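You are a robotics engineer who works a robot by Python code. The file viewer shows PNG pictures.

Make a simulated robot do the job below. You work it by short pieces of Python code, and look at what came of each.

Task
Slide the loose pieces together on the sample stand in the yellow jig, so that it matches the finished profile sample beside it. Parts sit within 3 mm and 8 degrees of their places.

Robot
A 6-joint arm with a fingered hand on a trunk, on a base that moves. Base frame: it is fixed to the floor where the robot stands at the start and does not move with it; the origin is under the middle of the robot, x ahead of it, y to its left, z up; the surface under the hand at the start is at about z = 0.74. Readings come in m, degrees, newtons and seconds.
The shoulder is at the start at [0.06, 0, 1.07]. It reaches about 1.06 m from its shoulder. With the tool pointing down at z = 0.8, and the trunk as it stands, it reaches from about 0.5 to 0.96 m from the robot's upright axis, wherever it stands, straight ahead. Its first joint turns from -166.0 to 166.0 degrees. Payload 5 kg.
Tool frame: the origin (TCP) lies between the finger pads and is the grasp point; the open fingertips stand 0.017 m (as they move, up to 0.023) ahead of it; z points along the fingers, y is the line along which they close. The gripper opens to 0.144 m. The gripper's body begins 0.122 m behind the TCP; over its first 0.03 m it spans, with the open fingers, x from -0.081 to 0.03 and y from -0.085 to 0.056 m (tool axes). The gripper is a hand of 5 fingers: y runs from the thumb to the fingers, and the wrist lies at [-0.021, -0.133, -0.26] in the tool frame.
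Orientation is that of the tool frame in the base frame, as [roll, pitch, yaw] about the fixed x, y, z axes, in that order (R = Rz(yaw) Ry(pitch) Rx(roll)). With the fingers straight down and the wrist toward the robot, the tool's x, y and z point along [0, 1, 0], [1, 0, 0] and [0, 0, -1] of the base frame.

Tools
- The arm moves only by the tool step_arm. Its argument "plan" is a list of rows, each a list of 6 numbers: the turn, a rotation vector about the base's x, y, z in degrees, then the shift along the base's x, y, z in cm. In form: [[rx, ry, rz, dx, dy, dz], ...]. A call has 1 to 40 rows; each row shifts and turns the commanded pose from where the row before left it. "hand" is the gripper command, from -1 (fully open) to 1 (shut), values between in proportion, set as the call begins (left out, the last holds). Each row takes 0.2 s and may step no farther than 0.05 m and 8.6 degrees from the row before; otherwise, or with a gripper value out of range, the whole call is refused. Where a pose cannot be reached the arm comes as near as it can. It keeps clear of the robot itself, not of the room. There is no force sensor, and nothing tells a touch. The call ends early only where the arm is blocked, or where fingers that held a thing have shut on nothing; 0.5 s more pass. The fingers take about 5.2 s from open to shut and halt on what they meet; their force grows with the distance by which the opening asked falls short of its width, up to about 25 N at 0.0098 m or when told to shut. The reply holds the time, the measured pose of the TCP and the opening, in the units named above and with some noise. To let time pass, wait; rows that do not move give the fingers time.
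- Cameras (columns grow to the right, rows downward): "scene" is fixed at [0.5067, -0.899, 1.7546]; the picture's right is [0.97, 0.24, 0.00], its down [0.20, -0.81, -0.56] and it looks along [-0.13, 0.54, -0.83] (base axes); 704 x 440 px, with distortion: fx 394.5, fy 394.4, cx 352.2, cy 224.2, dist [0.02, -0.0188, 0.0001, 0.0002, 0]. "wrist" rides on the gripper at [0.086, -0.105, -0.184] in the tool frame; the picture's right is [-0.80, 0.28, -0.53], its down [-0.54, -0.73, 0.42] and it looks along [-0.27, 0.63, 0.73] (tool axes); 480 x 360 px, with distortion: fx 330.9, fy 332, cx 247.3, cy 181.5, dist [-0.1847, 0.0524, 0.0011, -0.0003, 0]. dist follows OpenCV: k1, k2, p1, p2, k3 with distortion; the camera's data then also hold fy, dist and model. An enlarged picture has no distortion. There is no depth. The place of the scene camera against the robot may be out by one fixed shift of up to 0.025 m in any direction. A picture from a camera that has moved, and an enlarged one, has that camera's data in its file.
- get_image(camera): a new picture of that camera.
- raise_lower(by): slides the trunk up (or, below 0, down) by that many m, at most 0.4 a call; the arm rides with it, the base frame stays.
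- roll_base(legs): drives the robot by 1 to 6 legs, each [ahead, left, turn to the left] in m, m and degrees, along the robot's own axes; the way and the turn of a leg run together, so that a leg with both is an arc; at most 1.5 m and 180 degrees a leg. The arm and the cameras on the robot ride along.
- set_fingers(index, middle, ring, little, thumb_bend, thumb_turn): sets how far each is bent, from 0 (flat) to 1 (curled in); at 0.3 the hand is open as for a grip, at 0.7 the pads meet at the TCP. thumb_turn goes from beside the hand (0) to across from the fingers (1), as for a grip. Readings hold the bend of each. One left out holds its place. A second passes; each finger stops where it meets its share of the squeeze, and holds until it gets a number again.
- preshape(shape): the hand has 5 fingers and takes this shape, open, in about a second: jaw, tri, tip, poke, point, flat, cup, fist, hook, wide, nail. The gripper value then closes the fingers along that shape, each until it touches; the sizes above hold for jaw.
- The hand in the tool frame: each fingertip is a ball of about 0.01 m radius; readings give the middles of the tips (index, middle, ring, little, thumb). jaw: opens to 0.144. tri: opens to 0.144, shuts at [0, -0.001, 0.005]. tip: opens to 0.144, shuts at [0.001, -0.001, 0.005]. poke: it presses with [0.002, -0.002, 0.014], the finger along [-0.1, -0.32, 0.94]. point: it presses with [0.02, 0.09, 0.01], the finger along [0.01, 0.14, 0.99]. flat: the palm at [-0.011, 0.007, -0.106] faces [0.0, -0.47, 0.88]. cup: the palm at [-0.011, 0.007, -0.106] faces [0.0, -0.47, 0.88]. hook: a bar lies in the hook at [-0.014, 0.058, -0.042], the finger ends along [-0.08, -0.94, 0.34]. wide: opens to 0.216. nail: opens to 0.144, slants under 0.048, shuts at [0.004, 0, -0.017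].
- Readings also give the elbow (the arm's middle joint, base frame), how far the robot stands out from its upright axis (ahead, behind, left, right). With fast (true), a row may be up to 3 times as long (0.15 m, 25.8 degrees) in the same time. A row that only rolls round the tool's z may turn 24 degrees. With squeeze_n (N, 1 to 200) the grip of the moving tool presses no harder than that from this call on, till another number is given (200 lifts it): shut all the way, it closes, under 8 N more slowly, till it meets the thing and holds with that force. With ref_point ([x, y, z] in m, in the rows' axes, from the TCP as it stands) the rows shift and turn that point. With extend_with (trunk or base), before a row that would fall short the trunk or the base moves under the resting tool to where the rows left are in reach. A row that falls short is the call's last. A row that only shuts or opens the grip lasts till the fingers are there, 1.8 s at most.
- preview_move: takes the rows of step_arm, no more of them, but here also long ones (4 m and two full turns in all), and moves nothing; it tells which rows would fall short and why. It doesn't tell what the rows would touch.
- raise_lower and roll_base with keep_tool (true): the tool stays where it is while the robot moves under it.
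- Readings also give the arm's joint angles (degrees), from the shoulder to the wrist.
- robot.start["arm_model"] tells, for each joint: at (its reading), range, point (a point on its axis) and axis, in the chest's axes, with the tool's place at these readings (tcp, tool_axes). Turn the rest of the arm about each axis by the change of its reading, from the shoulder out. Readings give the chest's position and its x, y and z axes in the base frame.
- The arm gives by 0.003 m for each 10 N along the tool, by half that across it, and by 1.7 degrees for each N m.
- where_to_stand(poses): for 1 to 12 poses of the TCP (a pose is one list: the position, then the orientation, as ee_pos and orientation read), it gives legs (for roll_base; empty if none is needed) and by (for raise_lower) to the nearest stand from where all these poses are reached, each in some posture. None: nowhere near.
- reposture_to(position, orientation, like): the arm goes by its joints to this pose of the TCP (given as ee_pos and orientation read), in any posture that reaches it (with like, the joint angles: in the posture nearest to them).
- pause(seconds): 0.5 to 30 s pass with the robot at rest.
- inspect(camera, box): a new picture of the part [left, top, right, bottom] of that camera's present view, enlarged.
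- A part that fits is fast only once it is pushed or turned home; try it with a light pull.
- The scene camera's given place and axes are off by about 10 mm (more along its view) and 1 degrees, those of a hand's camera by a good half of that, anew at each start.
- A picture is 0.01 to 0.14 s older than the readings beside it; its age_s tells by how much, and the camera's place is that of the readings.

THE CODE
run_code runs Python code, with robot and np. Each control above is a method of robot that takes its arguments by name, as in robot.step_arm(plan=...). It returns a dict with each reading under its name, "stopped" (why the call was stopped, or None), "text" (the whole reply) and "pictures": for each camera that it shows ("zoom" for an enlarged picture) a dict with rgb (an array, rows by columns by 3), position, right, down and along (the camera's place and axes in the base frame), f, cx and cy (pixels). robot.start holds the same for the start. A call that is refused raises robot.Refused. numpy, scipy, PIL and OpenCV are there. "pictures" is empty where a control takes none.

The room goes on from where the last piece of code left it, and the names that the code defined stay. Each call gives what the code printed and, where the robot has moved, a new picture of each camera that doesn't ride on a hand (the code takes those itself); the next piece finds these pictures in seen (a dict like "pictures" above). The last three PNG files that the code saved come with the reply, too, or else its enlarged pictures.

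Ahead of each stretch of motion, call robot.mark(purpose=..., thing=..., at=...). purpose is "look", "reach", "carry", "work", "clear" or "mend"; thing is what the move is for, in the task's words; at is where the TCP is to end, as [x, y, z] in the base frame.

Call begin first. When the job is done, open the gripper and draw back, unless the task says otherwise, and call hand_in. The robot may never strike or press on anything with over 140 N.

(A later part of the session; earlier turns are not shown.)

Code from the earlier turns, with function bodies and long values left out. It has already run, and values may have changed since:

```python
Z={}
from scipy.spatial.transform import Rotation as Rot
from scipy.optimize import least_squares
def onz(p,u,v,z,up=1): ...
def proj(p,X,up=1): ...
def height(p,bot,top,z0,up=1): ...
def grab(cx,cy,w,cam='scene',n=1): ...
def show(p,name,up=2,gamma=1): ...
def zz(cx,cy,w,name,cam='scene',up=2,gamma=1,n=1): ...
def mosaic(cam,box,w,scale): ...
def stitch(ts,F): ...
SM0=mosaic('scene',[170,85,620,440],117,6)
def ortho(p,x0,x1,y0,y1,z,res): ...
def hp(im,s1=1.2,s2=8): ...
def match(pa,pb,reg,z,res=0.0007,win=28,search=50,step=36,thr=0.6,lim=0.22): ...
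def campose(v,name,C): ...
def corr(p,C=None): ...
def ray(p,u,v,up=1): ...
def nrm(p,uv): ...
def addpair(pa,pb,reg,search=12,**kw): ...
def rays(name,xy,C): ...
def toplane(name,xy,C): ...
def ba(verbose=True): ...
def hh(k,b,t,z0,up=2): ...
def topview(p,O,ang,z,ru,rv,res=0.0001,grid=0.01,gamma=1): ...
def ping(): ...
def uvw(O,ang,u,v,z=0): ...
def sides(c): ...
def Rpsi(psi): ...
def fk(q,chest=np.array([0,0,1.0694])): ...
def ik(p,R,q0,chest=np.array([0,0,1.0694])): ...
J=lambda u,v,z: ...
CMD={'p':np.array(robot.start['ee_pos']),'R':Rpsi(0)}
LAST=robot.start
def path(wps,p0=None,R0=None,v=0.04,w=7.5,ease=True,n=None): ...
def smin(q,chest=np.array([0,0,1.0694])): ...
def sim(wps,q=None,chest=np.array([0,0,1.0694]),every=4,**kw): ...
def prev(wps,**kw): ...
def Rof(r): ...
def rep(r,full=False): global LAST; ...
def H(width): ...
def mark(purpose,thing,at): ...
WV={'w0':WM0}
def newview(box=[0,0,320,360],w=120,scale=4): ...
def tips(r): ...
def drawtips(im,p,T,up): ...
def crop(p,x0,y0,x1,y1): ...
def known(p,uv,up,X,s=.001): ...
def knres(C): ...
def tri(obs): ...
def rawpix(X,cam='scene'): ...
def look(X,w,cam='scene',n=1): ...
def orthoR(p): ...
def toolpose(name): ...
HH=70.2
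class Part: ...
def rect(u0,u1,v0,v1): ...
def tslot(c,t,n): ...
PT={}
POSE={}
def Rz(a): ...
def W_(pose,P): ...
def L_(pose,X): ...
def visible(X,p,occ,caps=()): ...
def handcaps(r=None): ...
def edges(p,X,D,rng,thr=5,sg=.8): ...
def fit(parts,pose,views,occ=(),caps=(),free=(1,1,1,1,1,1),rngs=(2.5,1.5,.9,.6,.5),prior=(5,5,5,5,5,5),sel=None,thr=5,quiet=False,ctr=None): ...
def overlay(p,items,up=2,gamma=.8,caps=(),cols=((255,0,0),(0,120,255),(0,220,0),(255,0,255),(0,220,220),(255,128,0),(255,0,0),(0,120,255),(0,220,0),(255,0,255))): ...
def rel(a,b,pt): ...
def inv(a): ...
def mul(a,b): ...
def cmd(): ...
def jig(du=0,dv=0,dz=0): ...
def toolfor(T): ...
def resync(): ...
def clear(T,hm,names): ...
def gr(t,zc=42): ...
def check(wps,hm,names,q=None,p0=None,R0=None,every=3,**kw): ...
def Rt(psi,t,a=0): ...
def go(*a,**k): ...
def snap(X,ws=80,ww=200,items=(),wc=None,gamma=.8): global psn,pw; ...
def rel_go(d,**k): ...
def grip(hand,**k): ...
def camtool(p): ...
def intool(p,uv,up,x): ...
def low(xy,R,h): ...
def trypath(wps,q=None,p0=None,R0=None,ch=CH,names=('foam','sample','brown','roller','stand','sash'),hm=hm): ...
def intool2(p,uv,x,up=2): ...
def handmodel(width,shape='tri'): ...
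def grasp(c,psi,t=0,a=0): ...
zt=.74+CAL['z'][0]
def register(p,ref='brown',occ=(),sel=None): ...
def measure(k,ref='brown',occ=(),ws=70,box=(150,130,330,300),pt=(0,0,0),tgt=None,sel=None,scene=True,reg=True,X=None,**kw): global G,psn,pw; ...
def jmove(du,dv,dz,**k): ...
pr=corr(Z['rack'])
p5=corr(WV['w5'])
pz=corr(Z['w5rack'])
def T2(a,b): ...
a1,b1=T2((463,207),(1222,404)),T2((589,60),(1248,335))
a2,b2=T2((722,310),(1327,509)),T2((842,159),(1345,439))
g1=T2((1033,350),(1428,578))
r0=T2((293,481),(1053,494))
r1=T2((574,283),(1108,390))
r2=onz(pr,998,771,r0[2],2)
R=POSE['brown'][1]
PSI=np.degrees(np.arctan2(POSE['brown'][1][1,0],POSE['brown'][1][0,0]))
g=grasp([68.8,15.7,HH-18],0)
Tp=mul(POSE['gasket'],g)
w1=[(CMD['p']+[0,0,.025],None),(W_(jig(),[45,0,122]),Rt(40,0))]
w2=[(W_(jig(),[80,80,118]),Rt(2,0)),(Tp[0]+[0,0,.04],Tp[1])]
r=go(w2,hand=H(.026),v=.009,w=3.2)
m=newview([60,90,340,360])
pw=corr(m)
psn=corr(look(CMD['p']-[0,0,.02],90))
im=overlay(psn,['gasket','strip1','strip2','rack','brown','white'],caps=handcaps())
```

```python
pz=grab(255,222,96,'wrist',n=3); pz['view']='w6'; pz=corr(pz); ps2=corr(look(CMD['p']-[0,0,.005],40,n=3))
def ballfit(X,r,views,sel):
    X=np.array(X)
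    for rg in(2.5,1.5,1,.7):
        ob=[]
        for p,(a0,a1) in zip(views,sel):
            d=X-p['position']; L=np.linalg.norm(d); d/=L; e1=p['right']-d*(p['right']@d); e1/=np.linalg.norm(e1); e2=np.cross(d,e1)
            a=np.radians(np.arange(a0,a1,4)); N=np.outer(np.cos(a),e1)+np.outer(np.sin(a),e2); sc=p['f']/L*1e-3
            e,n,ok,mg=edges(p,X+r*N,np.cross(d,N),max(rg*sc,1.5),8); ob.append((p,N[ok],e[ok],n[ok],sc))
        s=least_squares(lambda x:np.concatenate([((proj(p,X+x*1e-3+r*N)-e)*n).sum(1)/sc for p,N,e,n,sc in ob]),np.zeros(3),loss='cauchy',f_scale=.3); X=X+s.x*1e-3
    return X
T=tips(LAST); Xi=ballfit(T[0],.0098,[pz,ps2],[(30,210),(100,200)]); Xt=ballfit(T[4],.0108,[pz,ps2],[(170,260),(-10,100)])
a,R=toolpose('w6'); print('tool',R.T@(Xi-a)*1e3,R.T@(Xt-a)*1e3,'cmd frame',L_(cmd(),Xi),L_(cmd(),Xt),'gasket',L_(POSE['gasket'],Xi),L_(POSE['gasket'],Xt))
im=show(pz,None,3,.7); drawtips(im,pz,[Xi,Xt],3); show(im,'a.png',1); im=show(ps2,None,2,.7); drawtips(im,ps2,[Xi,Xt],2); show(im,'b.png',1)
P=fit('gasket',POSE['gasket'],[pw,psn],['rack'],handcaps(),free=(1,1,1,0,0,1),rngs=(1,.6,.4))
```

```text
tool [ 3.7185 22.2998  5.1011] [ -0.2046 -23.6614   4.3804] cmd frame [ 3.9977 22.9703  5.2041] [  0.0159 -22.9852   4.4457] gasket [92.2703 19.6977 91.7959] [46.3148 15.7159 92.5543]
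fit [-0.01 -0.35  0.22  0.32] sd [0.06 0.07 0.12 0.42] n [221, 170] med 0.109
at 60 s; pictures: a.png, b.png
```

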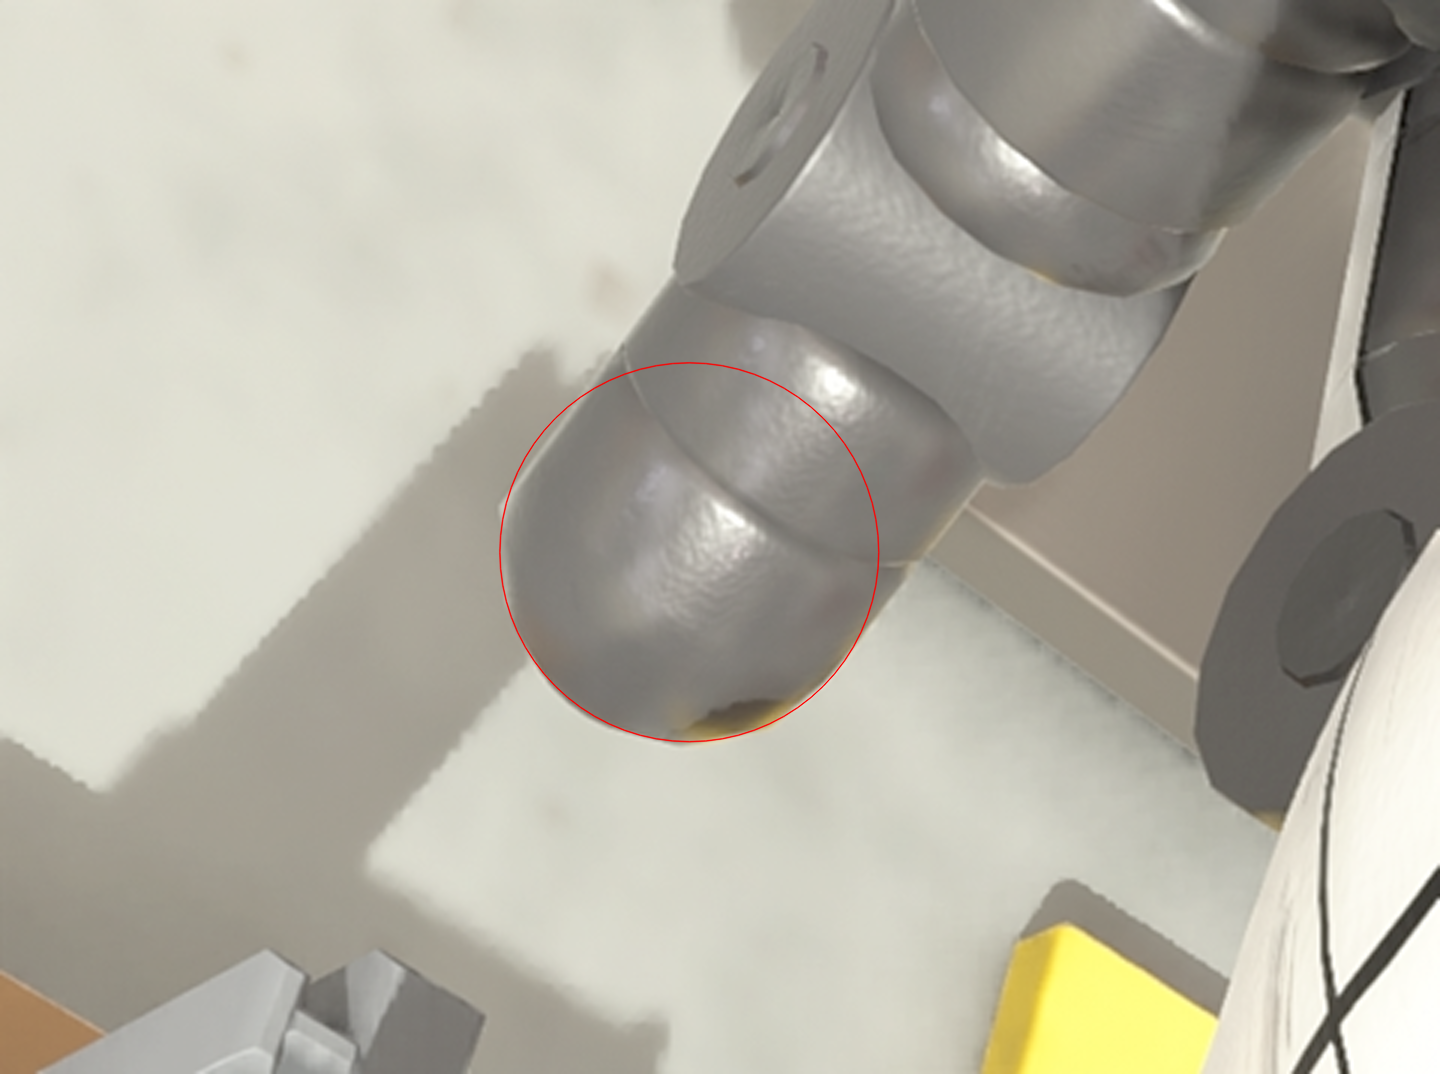

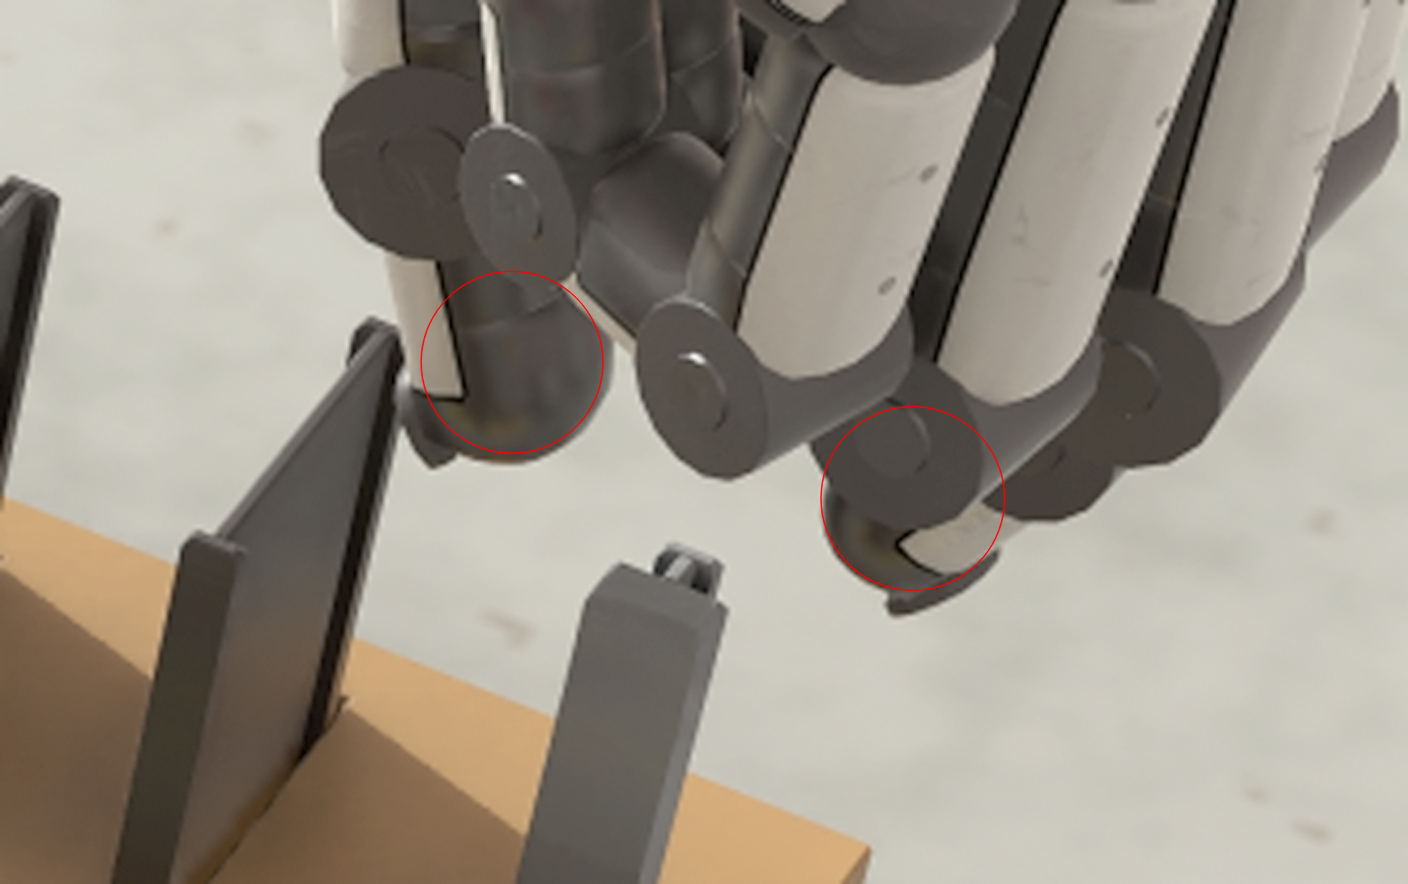

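```python
def pinch(pose,c,ct,d,psi=0,t=0):
    """commanded pose that puts tool point ct on part point c, with tool direction d along the part's horizontal direction psi"""
    d=np.array(d,float); d/=np.linalg.norm(d); A=Rot.align_vectors([[0,1,0]],[d])[0].as_matrix(); R=pose[1]@Rt(psi,t)@A
    return (W_(pose,c)-R@np.array(ct)*1e-3,R)
Tp=pinch(POSE['gasket'],[68.8,15.5,HH-16],[1.8,.3,4.8],[3.4,33,.8]); print(clear(Tp,handmodel(.021,'tip'),['strip2']))
r=go([(Tp[0]+[0,0,.026],Tp[1]),Tp],hand=H(.020),v=.007); print(r['fingertips'],r['bend'])
def tipcheck(k,ref,occ):
    global pw,psn,Xi,Xt
    pw=register(corr(mosaic('wrist',(130,160,310,330),100,4.5)),ref,occ); psn=corr(look(CMD['p']-[0,0,.01],50,n=2))
    T=tips(LAST); Xi=ballfit(T[0],.0098,[pw,psn],[(30,210),(100,200)]); Xt=ballfit(T[4],.0108,[pw,psn],[(170,260),(-10,100)])
    print('in part',L_(POSE[k],Xi),L_(POSE[k],Xt),'by readings',L_(POSE[k],T[[0,4]]+pw['shift']))
    im=overlay(pw,[k,*occ],1.5,.7,handcaps()); drawtips(im,pw,[Xi,Xt],1.5); show(im,'a.png',1); im=overlay(psn,[k,*occ],2,.7,handcaps()); drawtips(im,psn,[Xi,Xt],2); show(im,'b.png',1)
tipcheck('gasket','rack',['strip2','rack'])
```

```text
{'table': 46.0, 'strip2': -0.7}
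t 62.3 pos [0.6056, 0.216, 0.8037] err mm [ 1.3 -1.   1.5] deg [-0.43  0.19  0.21] grip 0.0215 stopped None
[[0.0024, 0.0154, 0.0037], [-0.0137, -0.0036, -0.082], [-0.036, -0.007, -0.0912], [-0.052, -0.0084, -0.0989], [-0.0004, -0.0149, 0.0024]] [0.68, 1.0, 1.0, 1.0, 0.66, 1.0]
fit [-0.01 -0.22  1.89] sd [0.34 0.19 0.6 ] n [112] med 0.039
in part [87.055  15.2829 56.3791] [54.6654 15.6365 55.8001] by readings [[85.4479 14.3413 55.2154]
 [54.9973 14.5529 55.7943]]
at 62 s; pictures: scene, a.png, b.png
```

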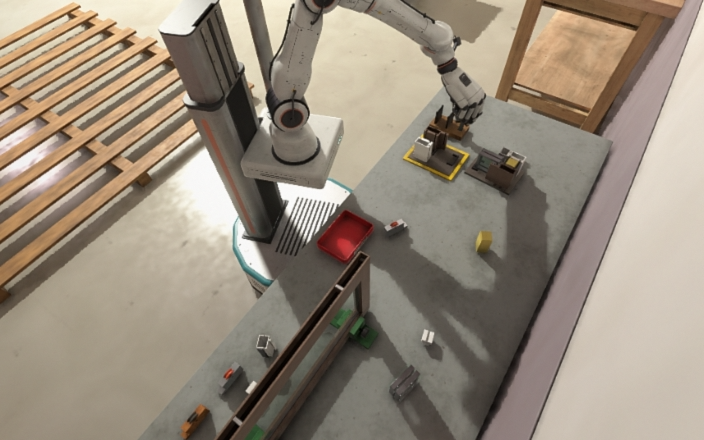

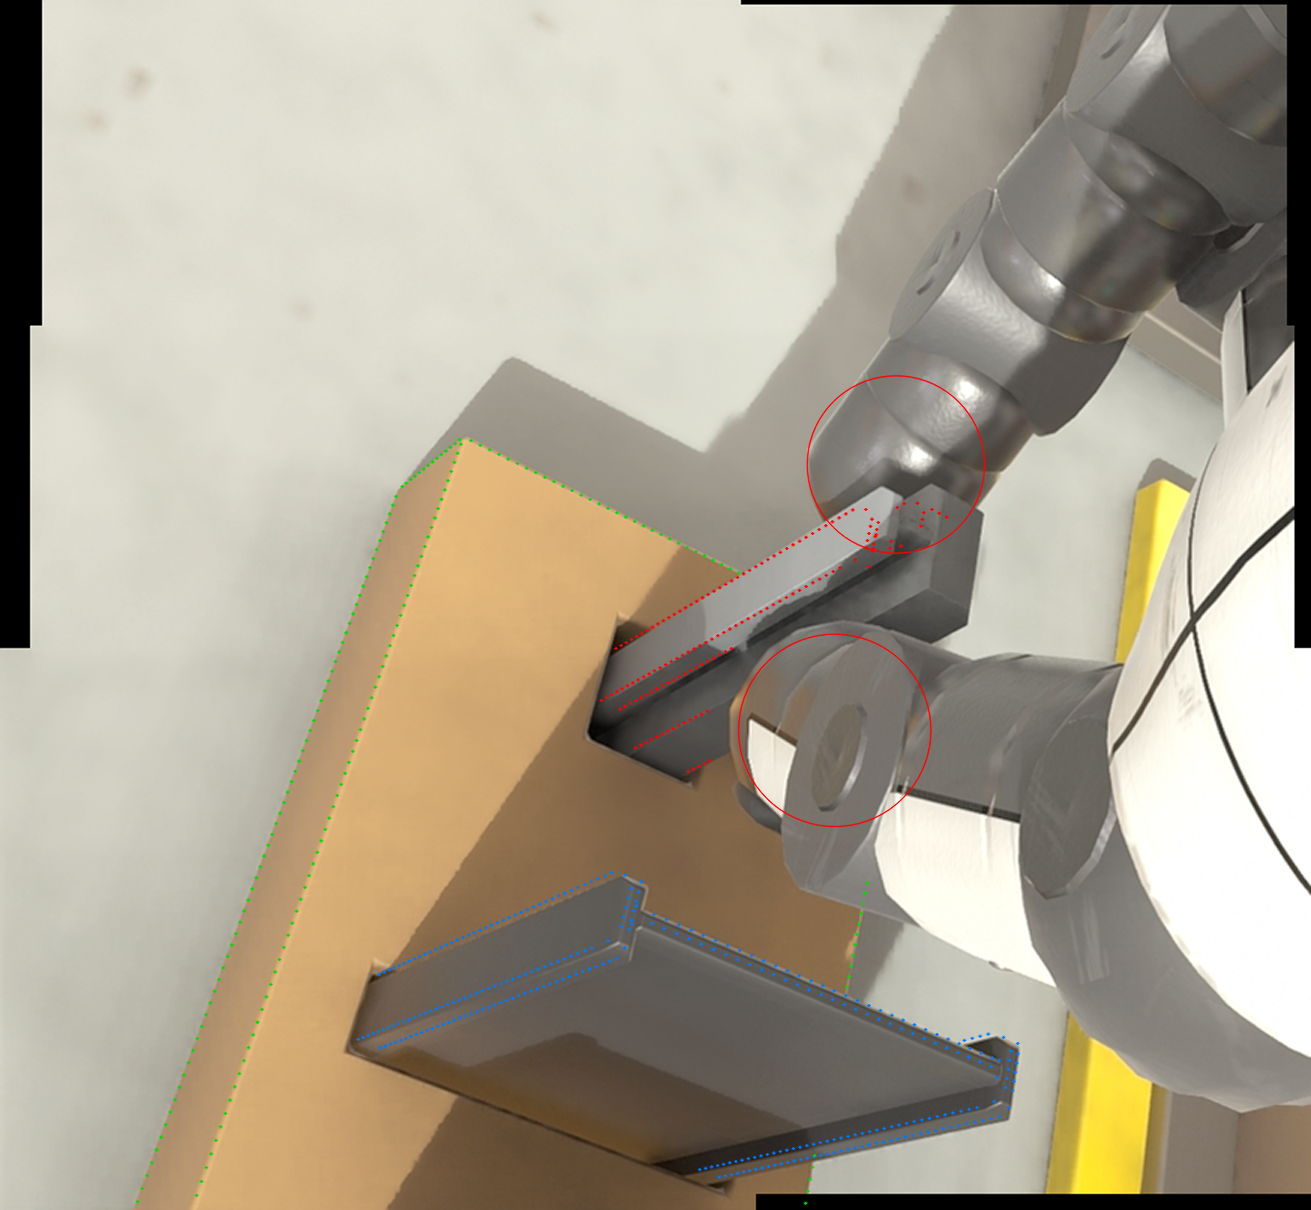

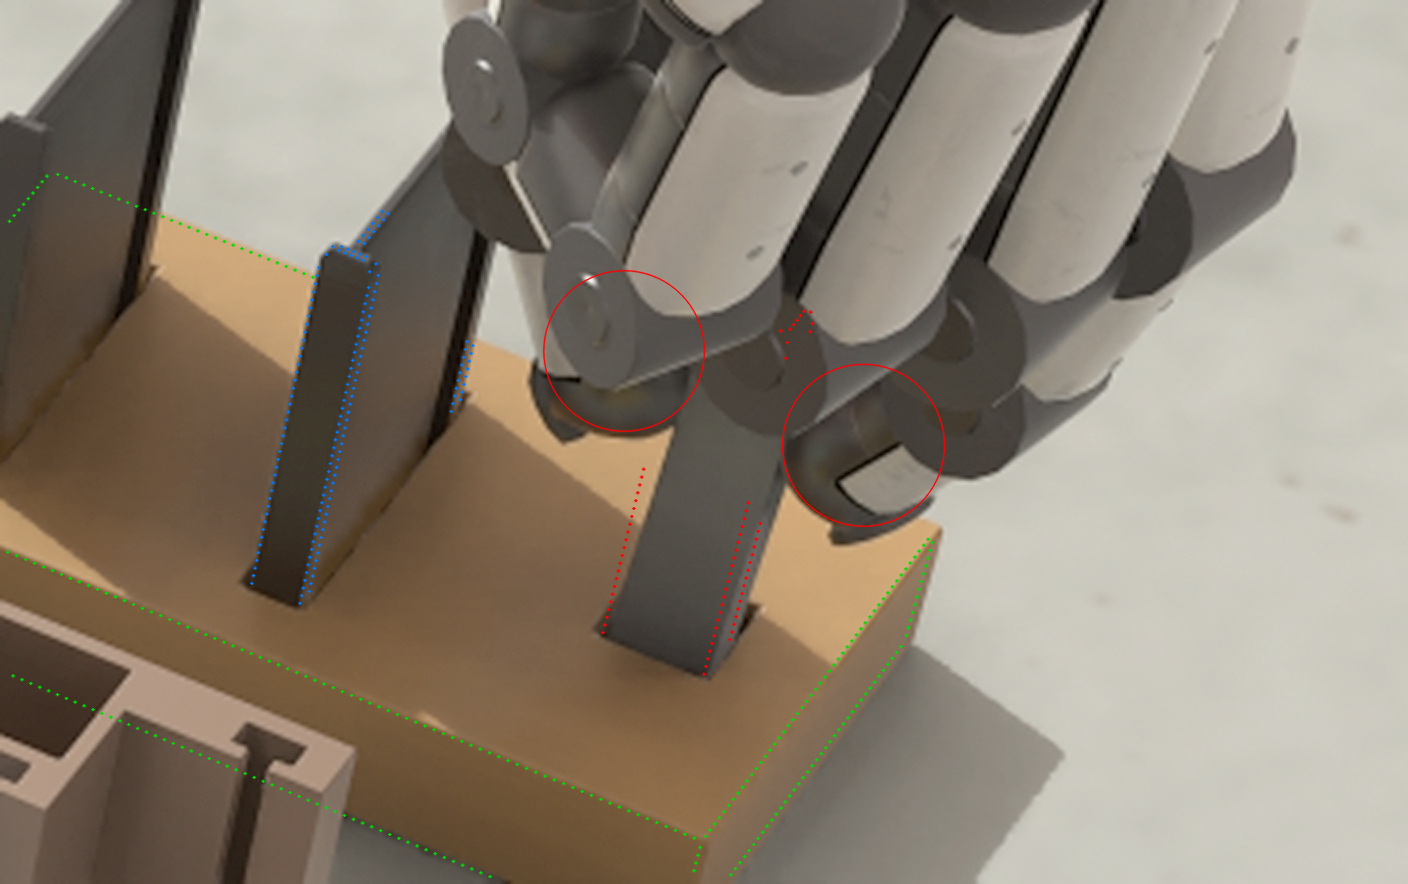

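```python
ping()
RG=POSE['gasket']
def rotabout(pose,c,rv):
    R=pose[1]@Rot.from_rotvec(np.radians(rv)).as_matrix(); return (W_(pose,c)-R@np.array(c)*1e-3,R)
P=fit('gasket',rotabout(RG,[68.8,15.7,10],[0,3.5,0]),[pw,psn],['rack'],[(Xi,.0105),(Xt,.0125)]+[c for c in handcaps() if (Rof(LAST).T@(c[0]-LAST['ee_pos']))[2]<-.03],rngs=(1.5,1,.6,.4))
print(rel(P,RG,np.array([68.8,15.7,0])),rel(P,RG,np.array([68.8,15.7,55]))[0],L_(P,Xi),L_(P,Xt))
show(overlay(pw,[('gasket',P),'rack'],1.5,.7),'a.png',1); show(overlay(psn,[('gasket',P),'rack'],2,.7),'b.png',1)
print(LAST['text'])
```

```text
fit [ 0.38 -1.56 -0.2   0.4  -1.31  1.31] sd [0.12 0.15 0.26 0.32 0.32 0.65] n [158, 77] med 0.079
(array([ 0.57, -1.33, -0.27]), array([0.44, 2.19, 1.3 ])) [ 2.68 -1.72 -0.31] [84.3292 16.6706 57.2765] [52.0016 17.7481 55.4576]
time_s: 62.3
ee_pos: [0.6056, 0.216, 0.8037]
orientation: [178.6, 0.4, 63.5]
grip_width: 0.0215
shape: tip
bend: [0.68, 1.0, 1.0, 1.0, 0.66, 1.0]
fingertips: [[0.0024, 0.0154, 0.0037], [-0.0137, -0.0036, -0.082], [-0.036, -0.007, -0.0912], [-0.052, -0.0084, -0.0989], [-0.0004, -0.0149, 0.0024]]
joint angles: [-32.3, 16.2, 0.0, 111.2, -64.5, 50.2, 81.3]
elbow: [0.1759, 0.0716, 1.2814]
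joints allow a turn about the tool's z of: [170.0, -30.0]
trunk travel left (down, up): [-0.359, 0.231]
robot x, y, heading: [-0.0027, -0.0023, -0.2]
stands out: [0.665, 0.319, 0.373, 0.319]
chest position: [0.0005, 0.0009, 0.9498]
chest axes: [[1.0, 0.0, -0.0008], [0.0, 1.0, -0.0011], [0.0008, 0.0011, 1.0]]
at 62 s; pictures: a.png, b.png
```

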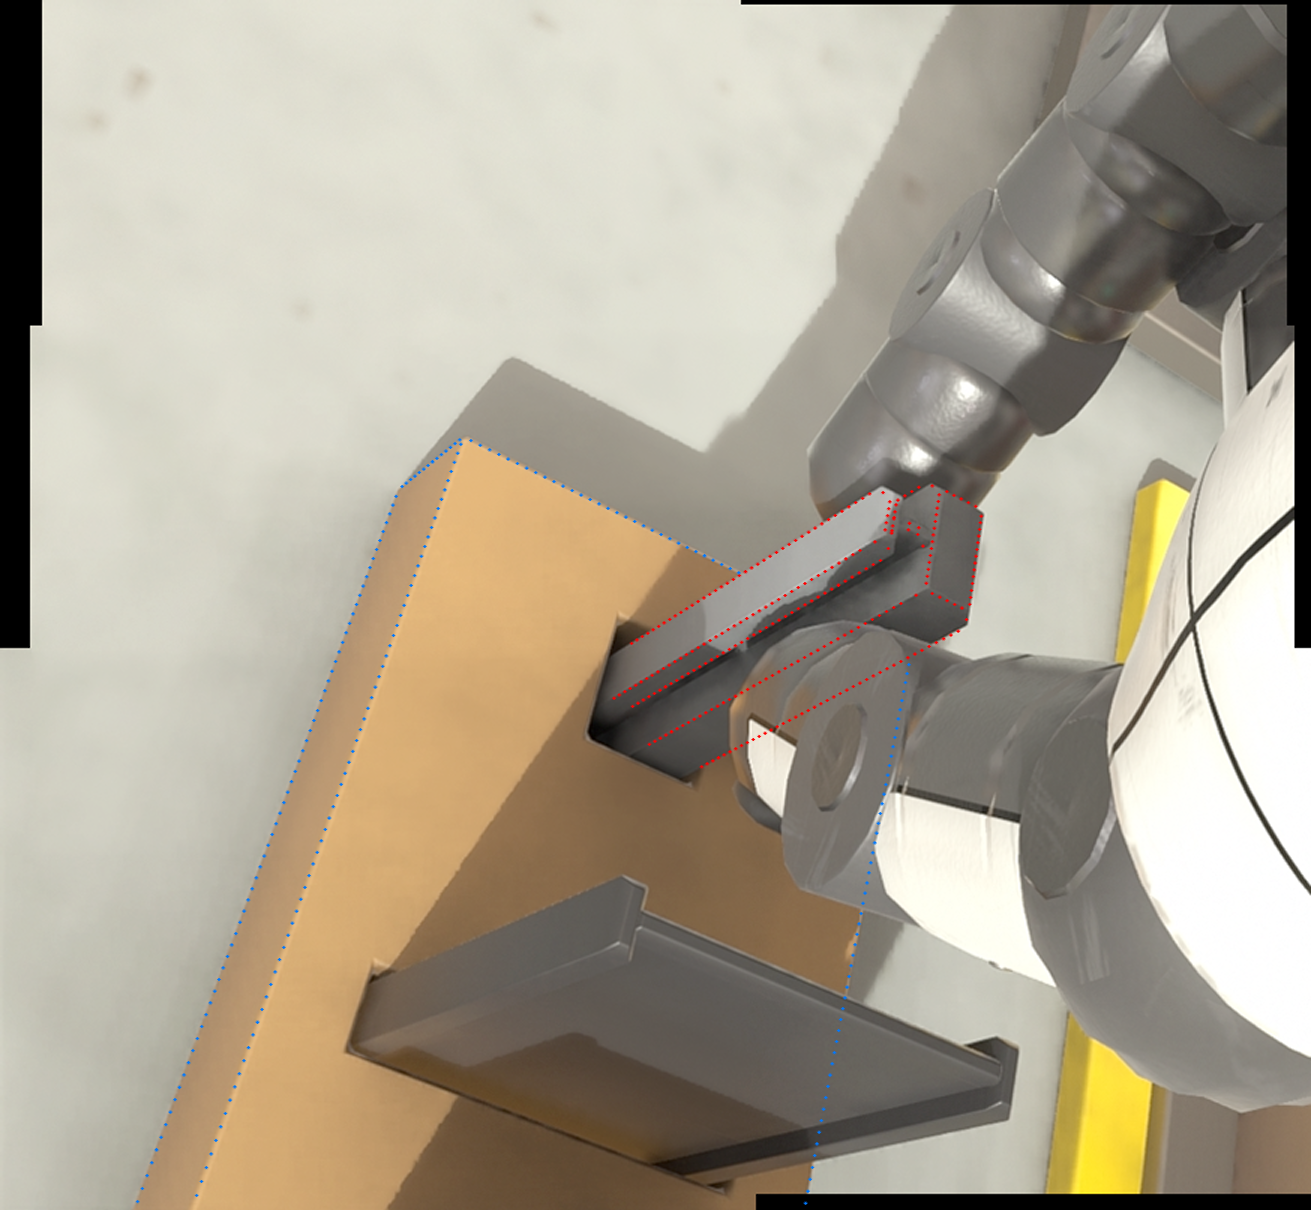

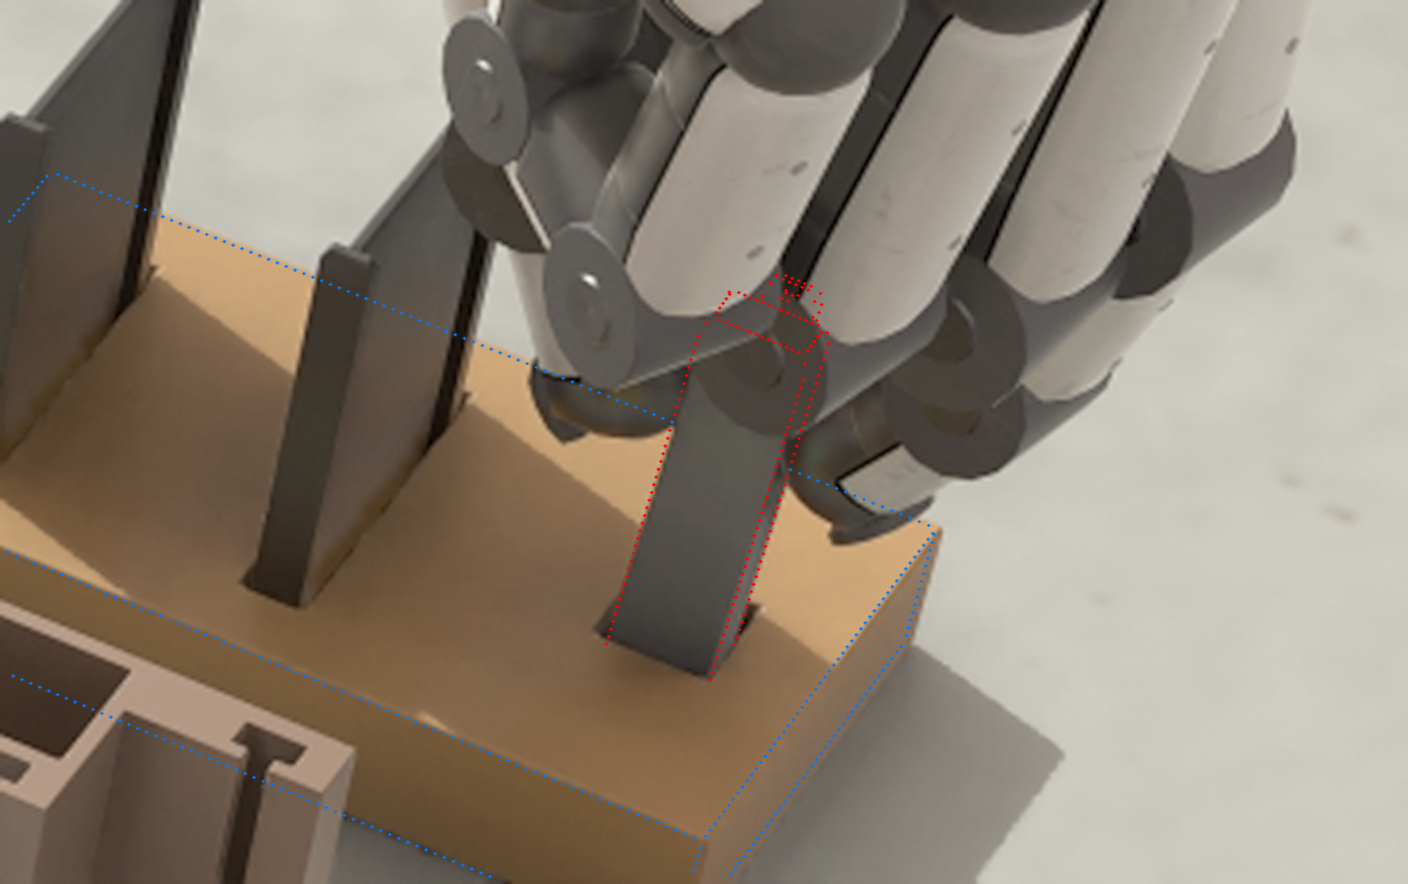

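```python
def onv(p,uv,up,pose,ax,val):
    o,d=ray(p,*uv,up); o=L_(pose,o); d=d@pose[1]; return o+d*(val-o[ax])/d[ax]
print('thumb IP',onv(pw,(840,755),1.5,RG,1,15.6+14),'strip2 at u',68.8-45)
mark('mend','grey gasket (centre the pinch)',CMD['p'])
r=go([(CMD['p']+[0,0,.0005],None)],hand=H(.026),n=1,hold=4); print(r['fingertips'],r['bend'])
def tipcheck(k,ref,occ,free=(1,1,0,0,0,1),box=(130,160,310,330)):
    global pw,psn,Xi,Xt
    pw=register(corr(mosaic('wrist',box,100,4.5)),ref,occ); psn=corr(look(CMD['p']-[0,0,.01],50,n=2))
    T=tips(LAST)+pw['shift']; Xi=ballfit(T[0],.0098,[pw,psn],[(30,210),(100,200)]); Xt=ballfit(T[4],.0108,[pw,psn],[(170,260),(-10,100)])
    caps=[(Xi,.011),(Xt,.014)]+[c for c in handcaps() if (Rof(LAST).T@(c[0]-LAST['ee_pos']))[2]<-.02]
    POSE[k]=fit(k.rstrip('12'),POSE[k],[pw,psn],occ,caps,free=free,rngs=(2,1.2,.6,.4))
    print('in part',L_(POSE[k],Xi).round(1),L_(POSE[k],Xt).round(1),'by readings',L_(POSE[k],T[[0,4]]).round(1).tolist(),'cmd frame',L_(cmd(),Xi).round(1),L_(cmd(),Xt).round(1))
    im=overlay(pw,[k,*occ],1.5,.7,caps); drawtips(im,pw,[Xi,Xt],1.5); show(im,'a.png',1); im=overlay(psn,[k,*occ],2,.7,caps); drawtips(im,psn,[Xi,Xt],2); show(im,'b.png',1)
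POSE['rack']=fit('rack',POSE['rack'],[corr(WV['w6']),corr(Z['rack']),corr(Z['w5rack'])],['brown'],free=(1,1,1,0,0,1),rngs=(1,.6,.4))
tipcheck('gasket','rack',['strip2','rack']); print(rel(POSE['gasket'],RG,np.array([68.8,15.7,0])))
```

```text
thumb IP [38.9504 29.6    83.2353] strip2 at u 23.799999999999997
t 64.0 pos [0.6056, 0.2159, 0.8032] err mm [ 1.3 -1.1  0.5] deg [-0.43  0.19  0.21] grip 0.0258 stopped None
[[0.0006, 0.0231, 0.0064], [-0.012, -0.0061, -0.0681], [-0.0344, -0.0103, -0.0794], [-0.0521, -0.0114, -0.0879], [0.0004, -0.0237, 0.0038]] [0.62, 0.93, 0.95, 0.96, 0.63, 1.0]
fit [0.39 0.37 0.11 0.  ] sd [0.06 0.04 0.05 0.05] n [271, 361, 188] med 0.141
fit [-0.33 -0.63  1.77] sd [0.45 0.24 0.78] n [107] med 0.039
fit [-0.3  -0.18  2.05] sd [0.08 0.09 0.49] n [176, 78] med 0.072
in part [93.4 11.1 54. ] [46.4 17.5 53.5] by readings [[93.4, 11.4, 52.3], [46.9, 17.5, 53.8]] cmd frame [ 0.7 25.1  6.1] [  0.5 -22.3   5.4]
(array([-0.15, -0.18,  0.  ]), array([0.  , 0.  , 2.05]))
at 64 s; pictures: scene, a.png, b.png
```

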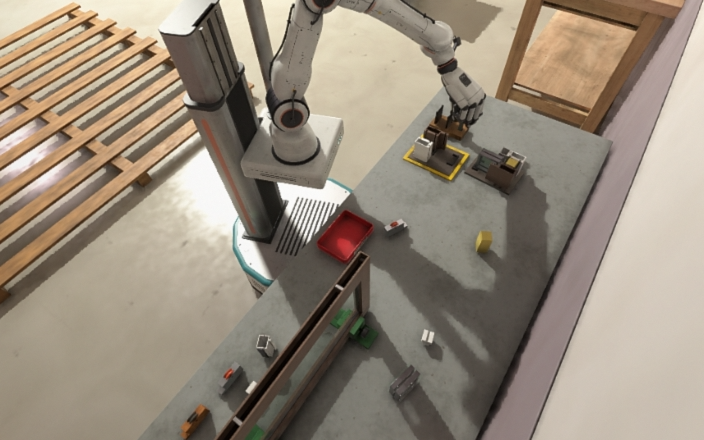

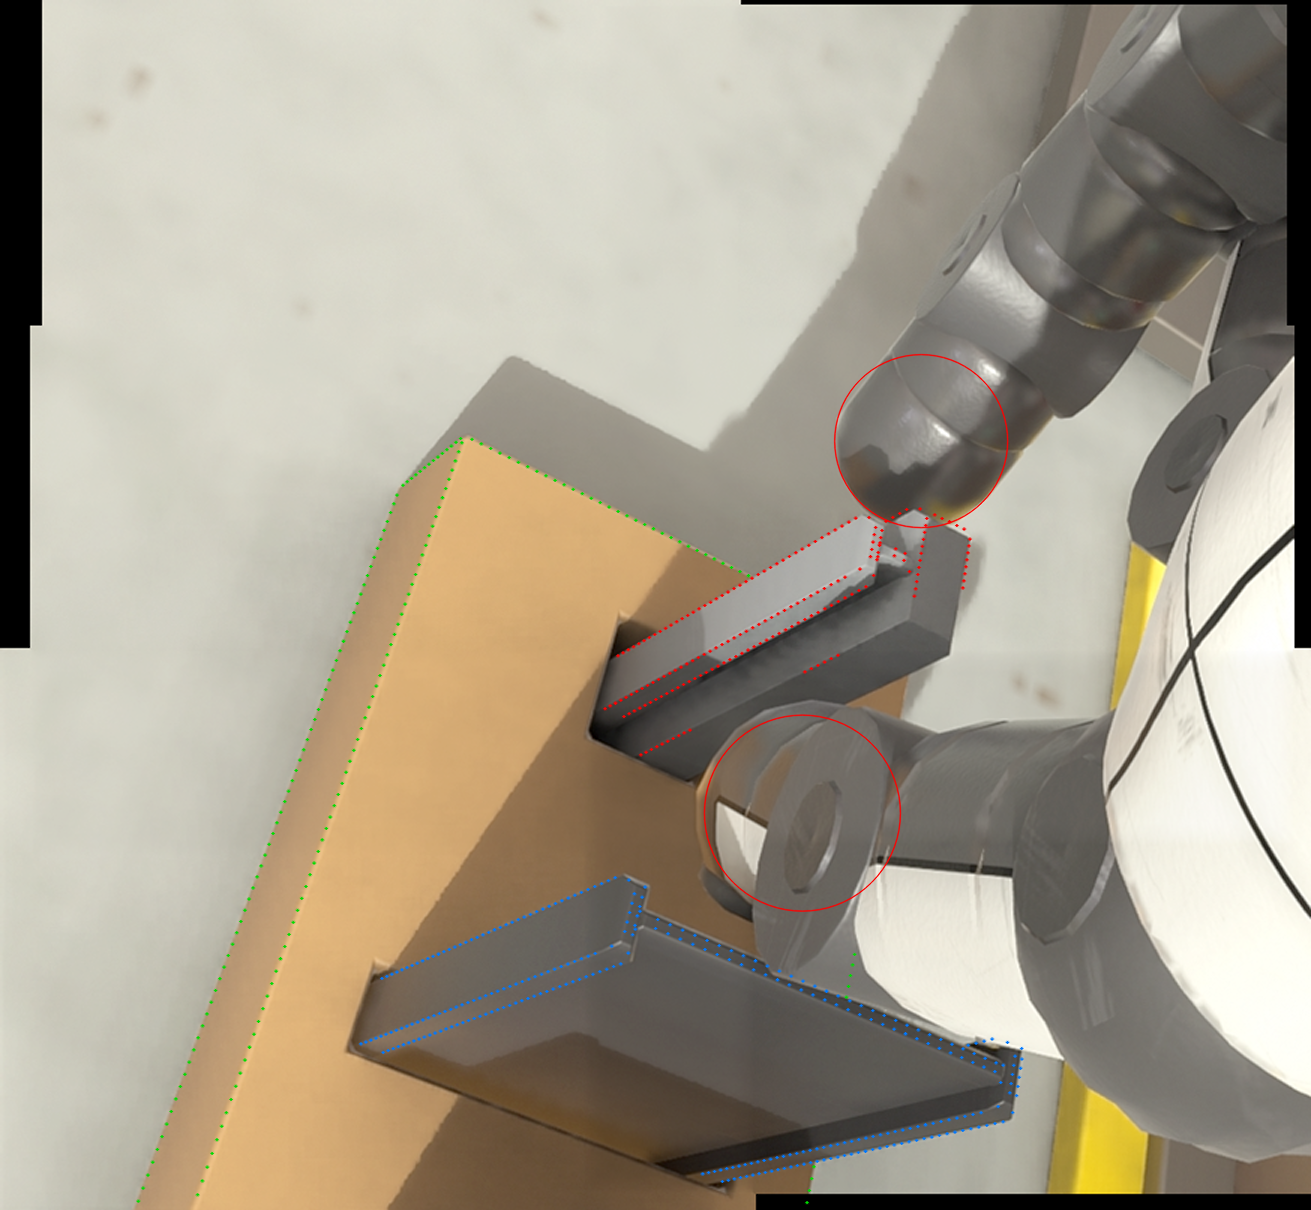

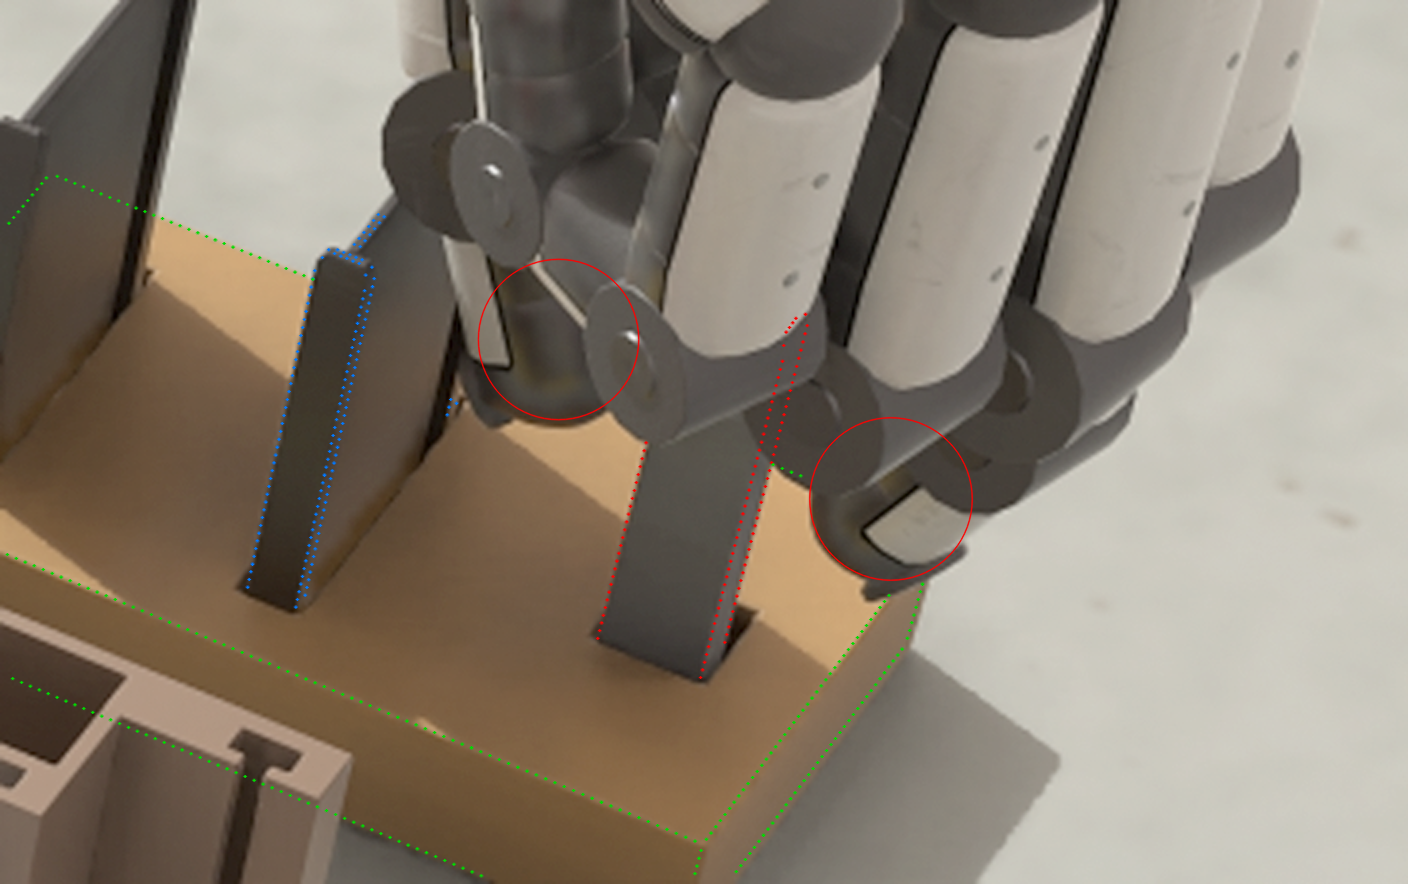

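```python
Tp=pinch(POSE['gasket'],[69.3,15.6,HH-15],[.7,1.6,5.6],[1.0,33,.7])
r=go([Tp],w=2.5); print(r['fingertips'],r['bend'])
tipcheck('gasket','rack',['strip2','rack'])
```

```text
t 64.9 pos [0.6056, 0.2182, 0.8021] err mm [ 1.7  0.  -1.9] deg [-0.39  0.16  0.22] grip 0.0263 stopped None
[[0.0016, 0.0236, 0.0059], [-0.0125, -0.0046, -0.067], [-0.0353, -0.01, -0.0778], [-0.0512, -0.0116, -0.0883], [0.0004, -0.0237, 0.0038]] [0.62, 0.93, 0.95, 0.96, 0.63, 1.0]
fit [-0.81 -1.14  1.68] sd [0.44 0.19 0.71] n [112] med 0.003
fit [ 0.02  0.11 -0.46] sd [0.07 0.08 0.46] n [189, 73] med 0.05
in part [92.8 16.2 53.6] [45.4 16.  53.7] by readings [[93.8, 17.6, 51.7], [46.4, 17.3, 52.9]] cmd frame [ 1.9 25.   7.7] [  0.7 -22.4   6.6]
at 65 s; pictures: scene, a.png, b.png
```

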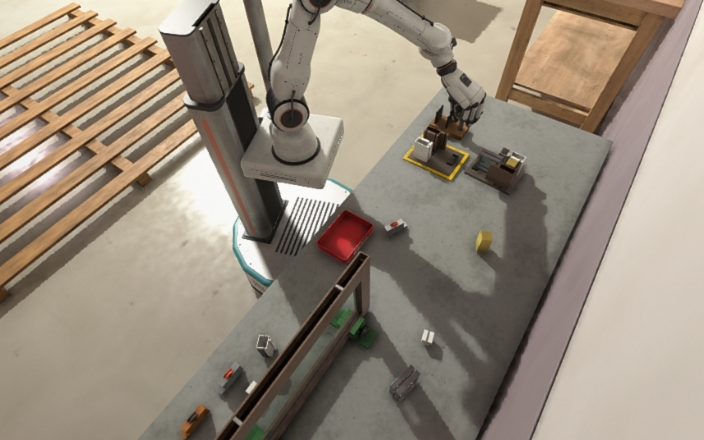

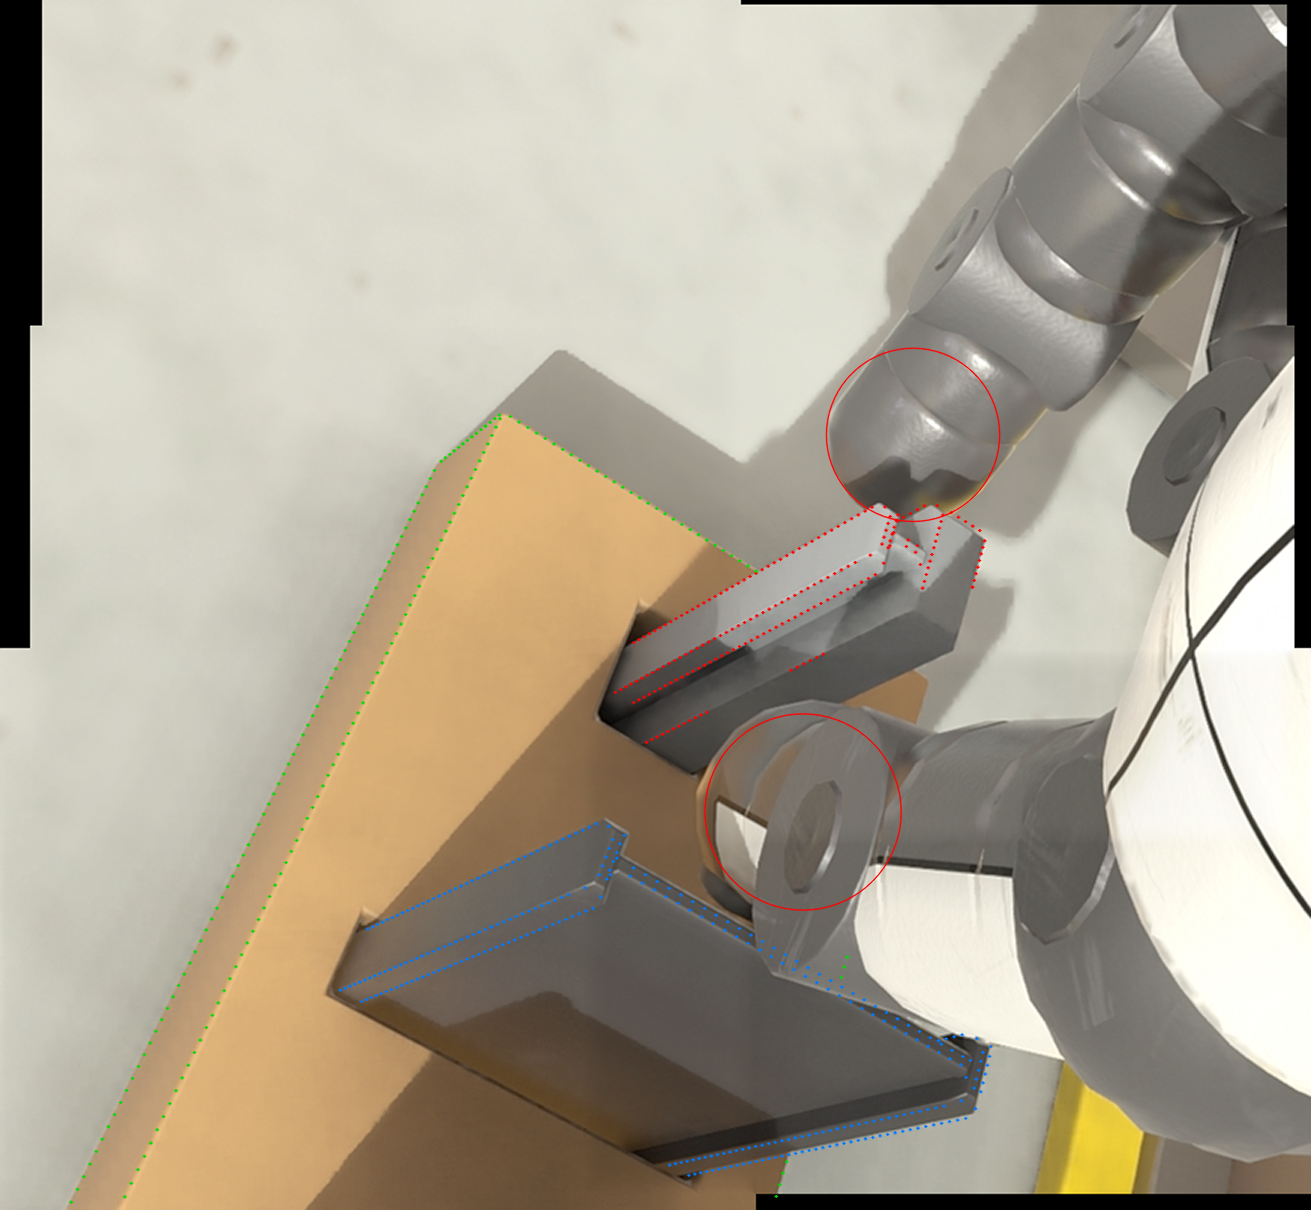

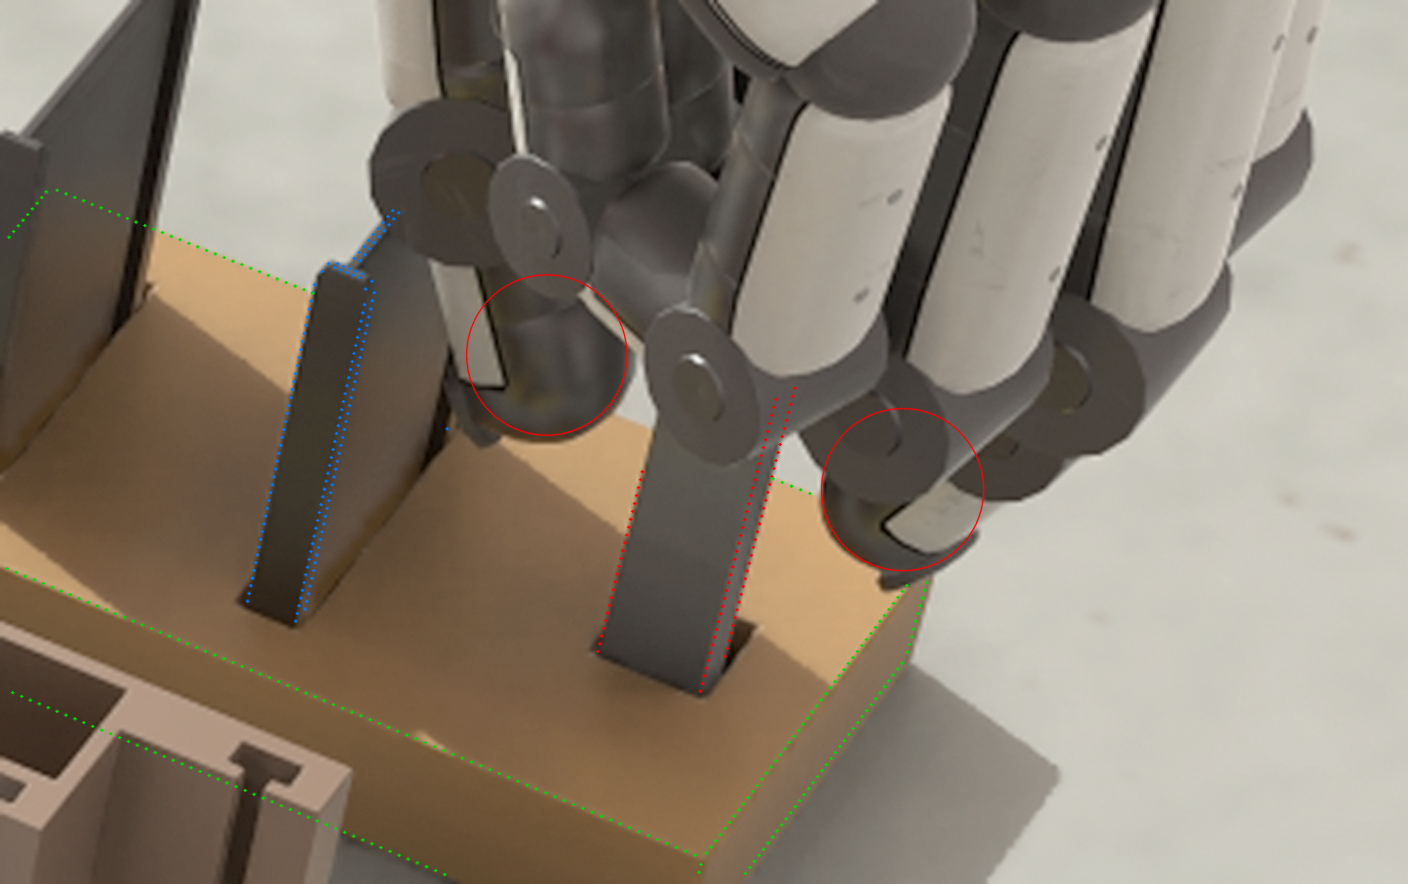

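```python
grip(1,squeeze_n=5)
F=[grab(235,235,130,'wrist')]
G=mul(inv(cmd()),POSE['gasket'])
mark('carry','grey gasket (loose piece)',toolfor(jig(0,0,28))[0])
r=rel_go([0,0,11],v=.003); print(r['fingertips'],r['bend'])
F.append(grab(235,235,130,'wrist'))
POSE['gasket']=mul(cmd(),G)
tipcheck('gasket','rack',['strip2','rack'],free=(1,)*6); print(rel(POSE['gasket'],RG,np.array([68.8,15.7,0])))
show(np.hstack([f['rgb'] for f in F]),'c.png',2,.7)
```

```text
t 66.2 pos [0.6055, 0.2181, 0.8021] err mm [ 1.6 -0.1 -1.9] deg [-0.16  0.18  0.02] grip 0.0094 stopped None
[[0.0009, 0.0133, 0.0062], [-0.0119, -0.0045, -0.073], [-0.0342, -0.0098, -0.0844], [-0.0517, -0.011, -0.093], [-0.0006, -0.0175, 0.0041]] [0.67, 0.96, 0.98, 0.99, 0.67, 1.0]
t 67.6 pos [0.605, 0.2191, 0.8146] err mm [ 1.1  0.9 -0.4] deg [-0.16  0.18  0.02] grip 0.0091 stopped None
[[0.0009, 0.0133, 0.0062], [-0.0122, -0.003, -0.0815], [-0.035, -0.007, -0.0918], [-0.0521, -0.0089, -0.0976], [-0.0006, -0.0175, 0.0041]] [0.67, 1.0, 1.0, 1.0, 0.67, 1.0]
fit [-1.18 -0.48  1.97] sd [0.48 0.21 0.81] n [119] med 0.061
fit [-0.39  0.13  0.28 -0.98  0.1   0.39] sd [0.12 0.15 0.59 0.32 0.37 0.67] n [189, 88] med 0.054
in part [83.7 16.7 54. ] [52.3 16.4 54.2] by readings [[83.3, 16.5, 52.1], [52.4, 15.9, 53.6]] cmd frame [ 2.9 15.6  6.8] [  1.6 -15.8   5.9]
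(array([-0.58, -0.49, 11.36]), array([-0.98,  0.08,  1.98]))
at 68 s; pictures: scene, a.png, b.png, c.png
```

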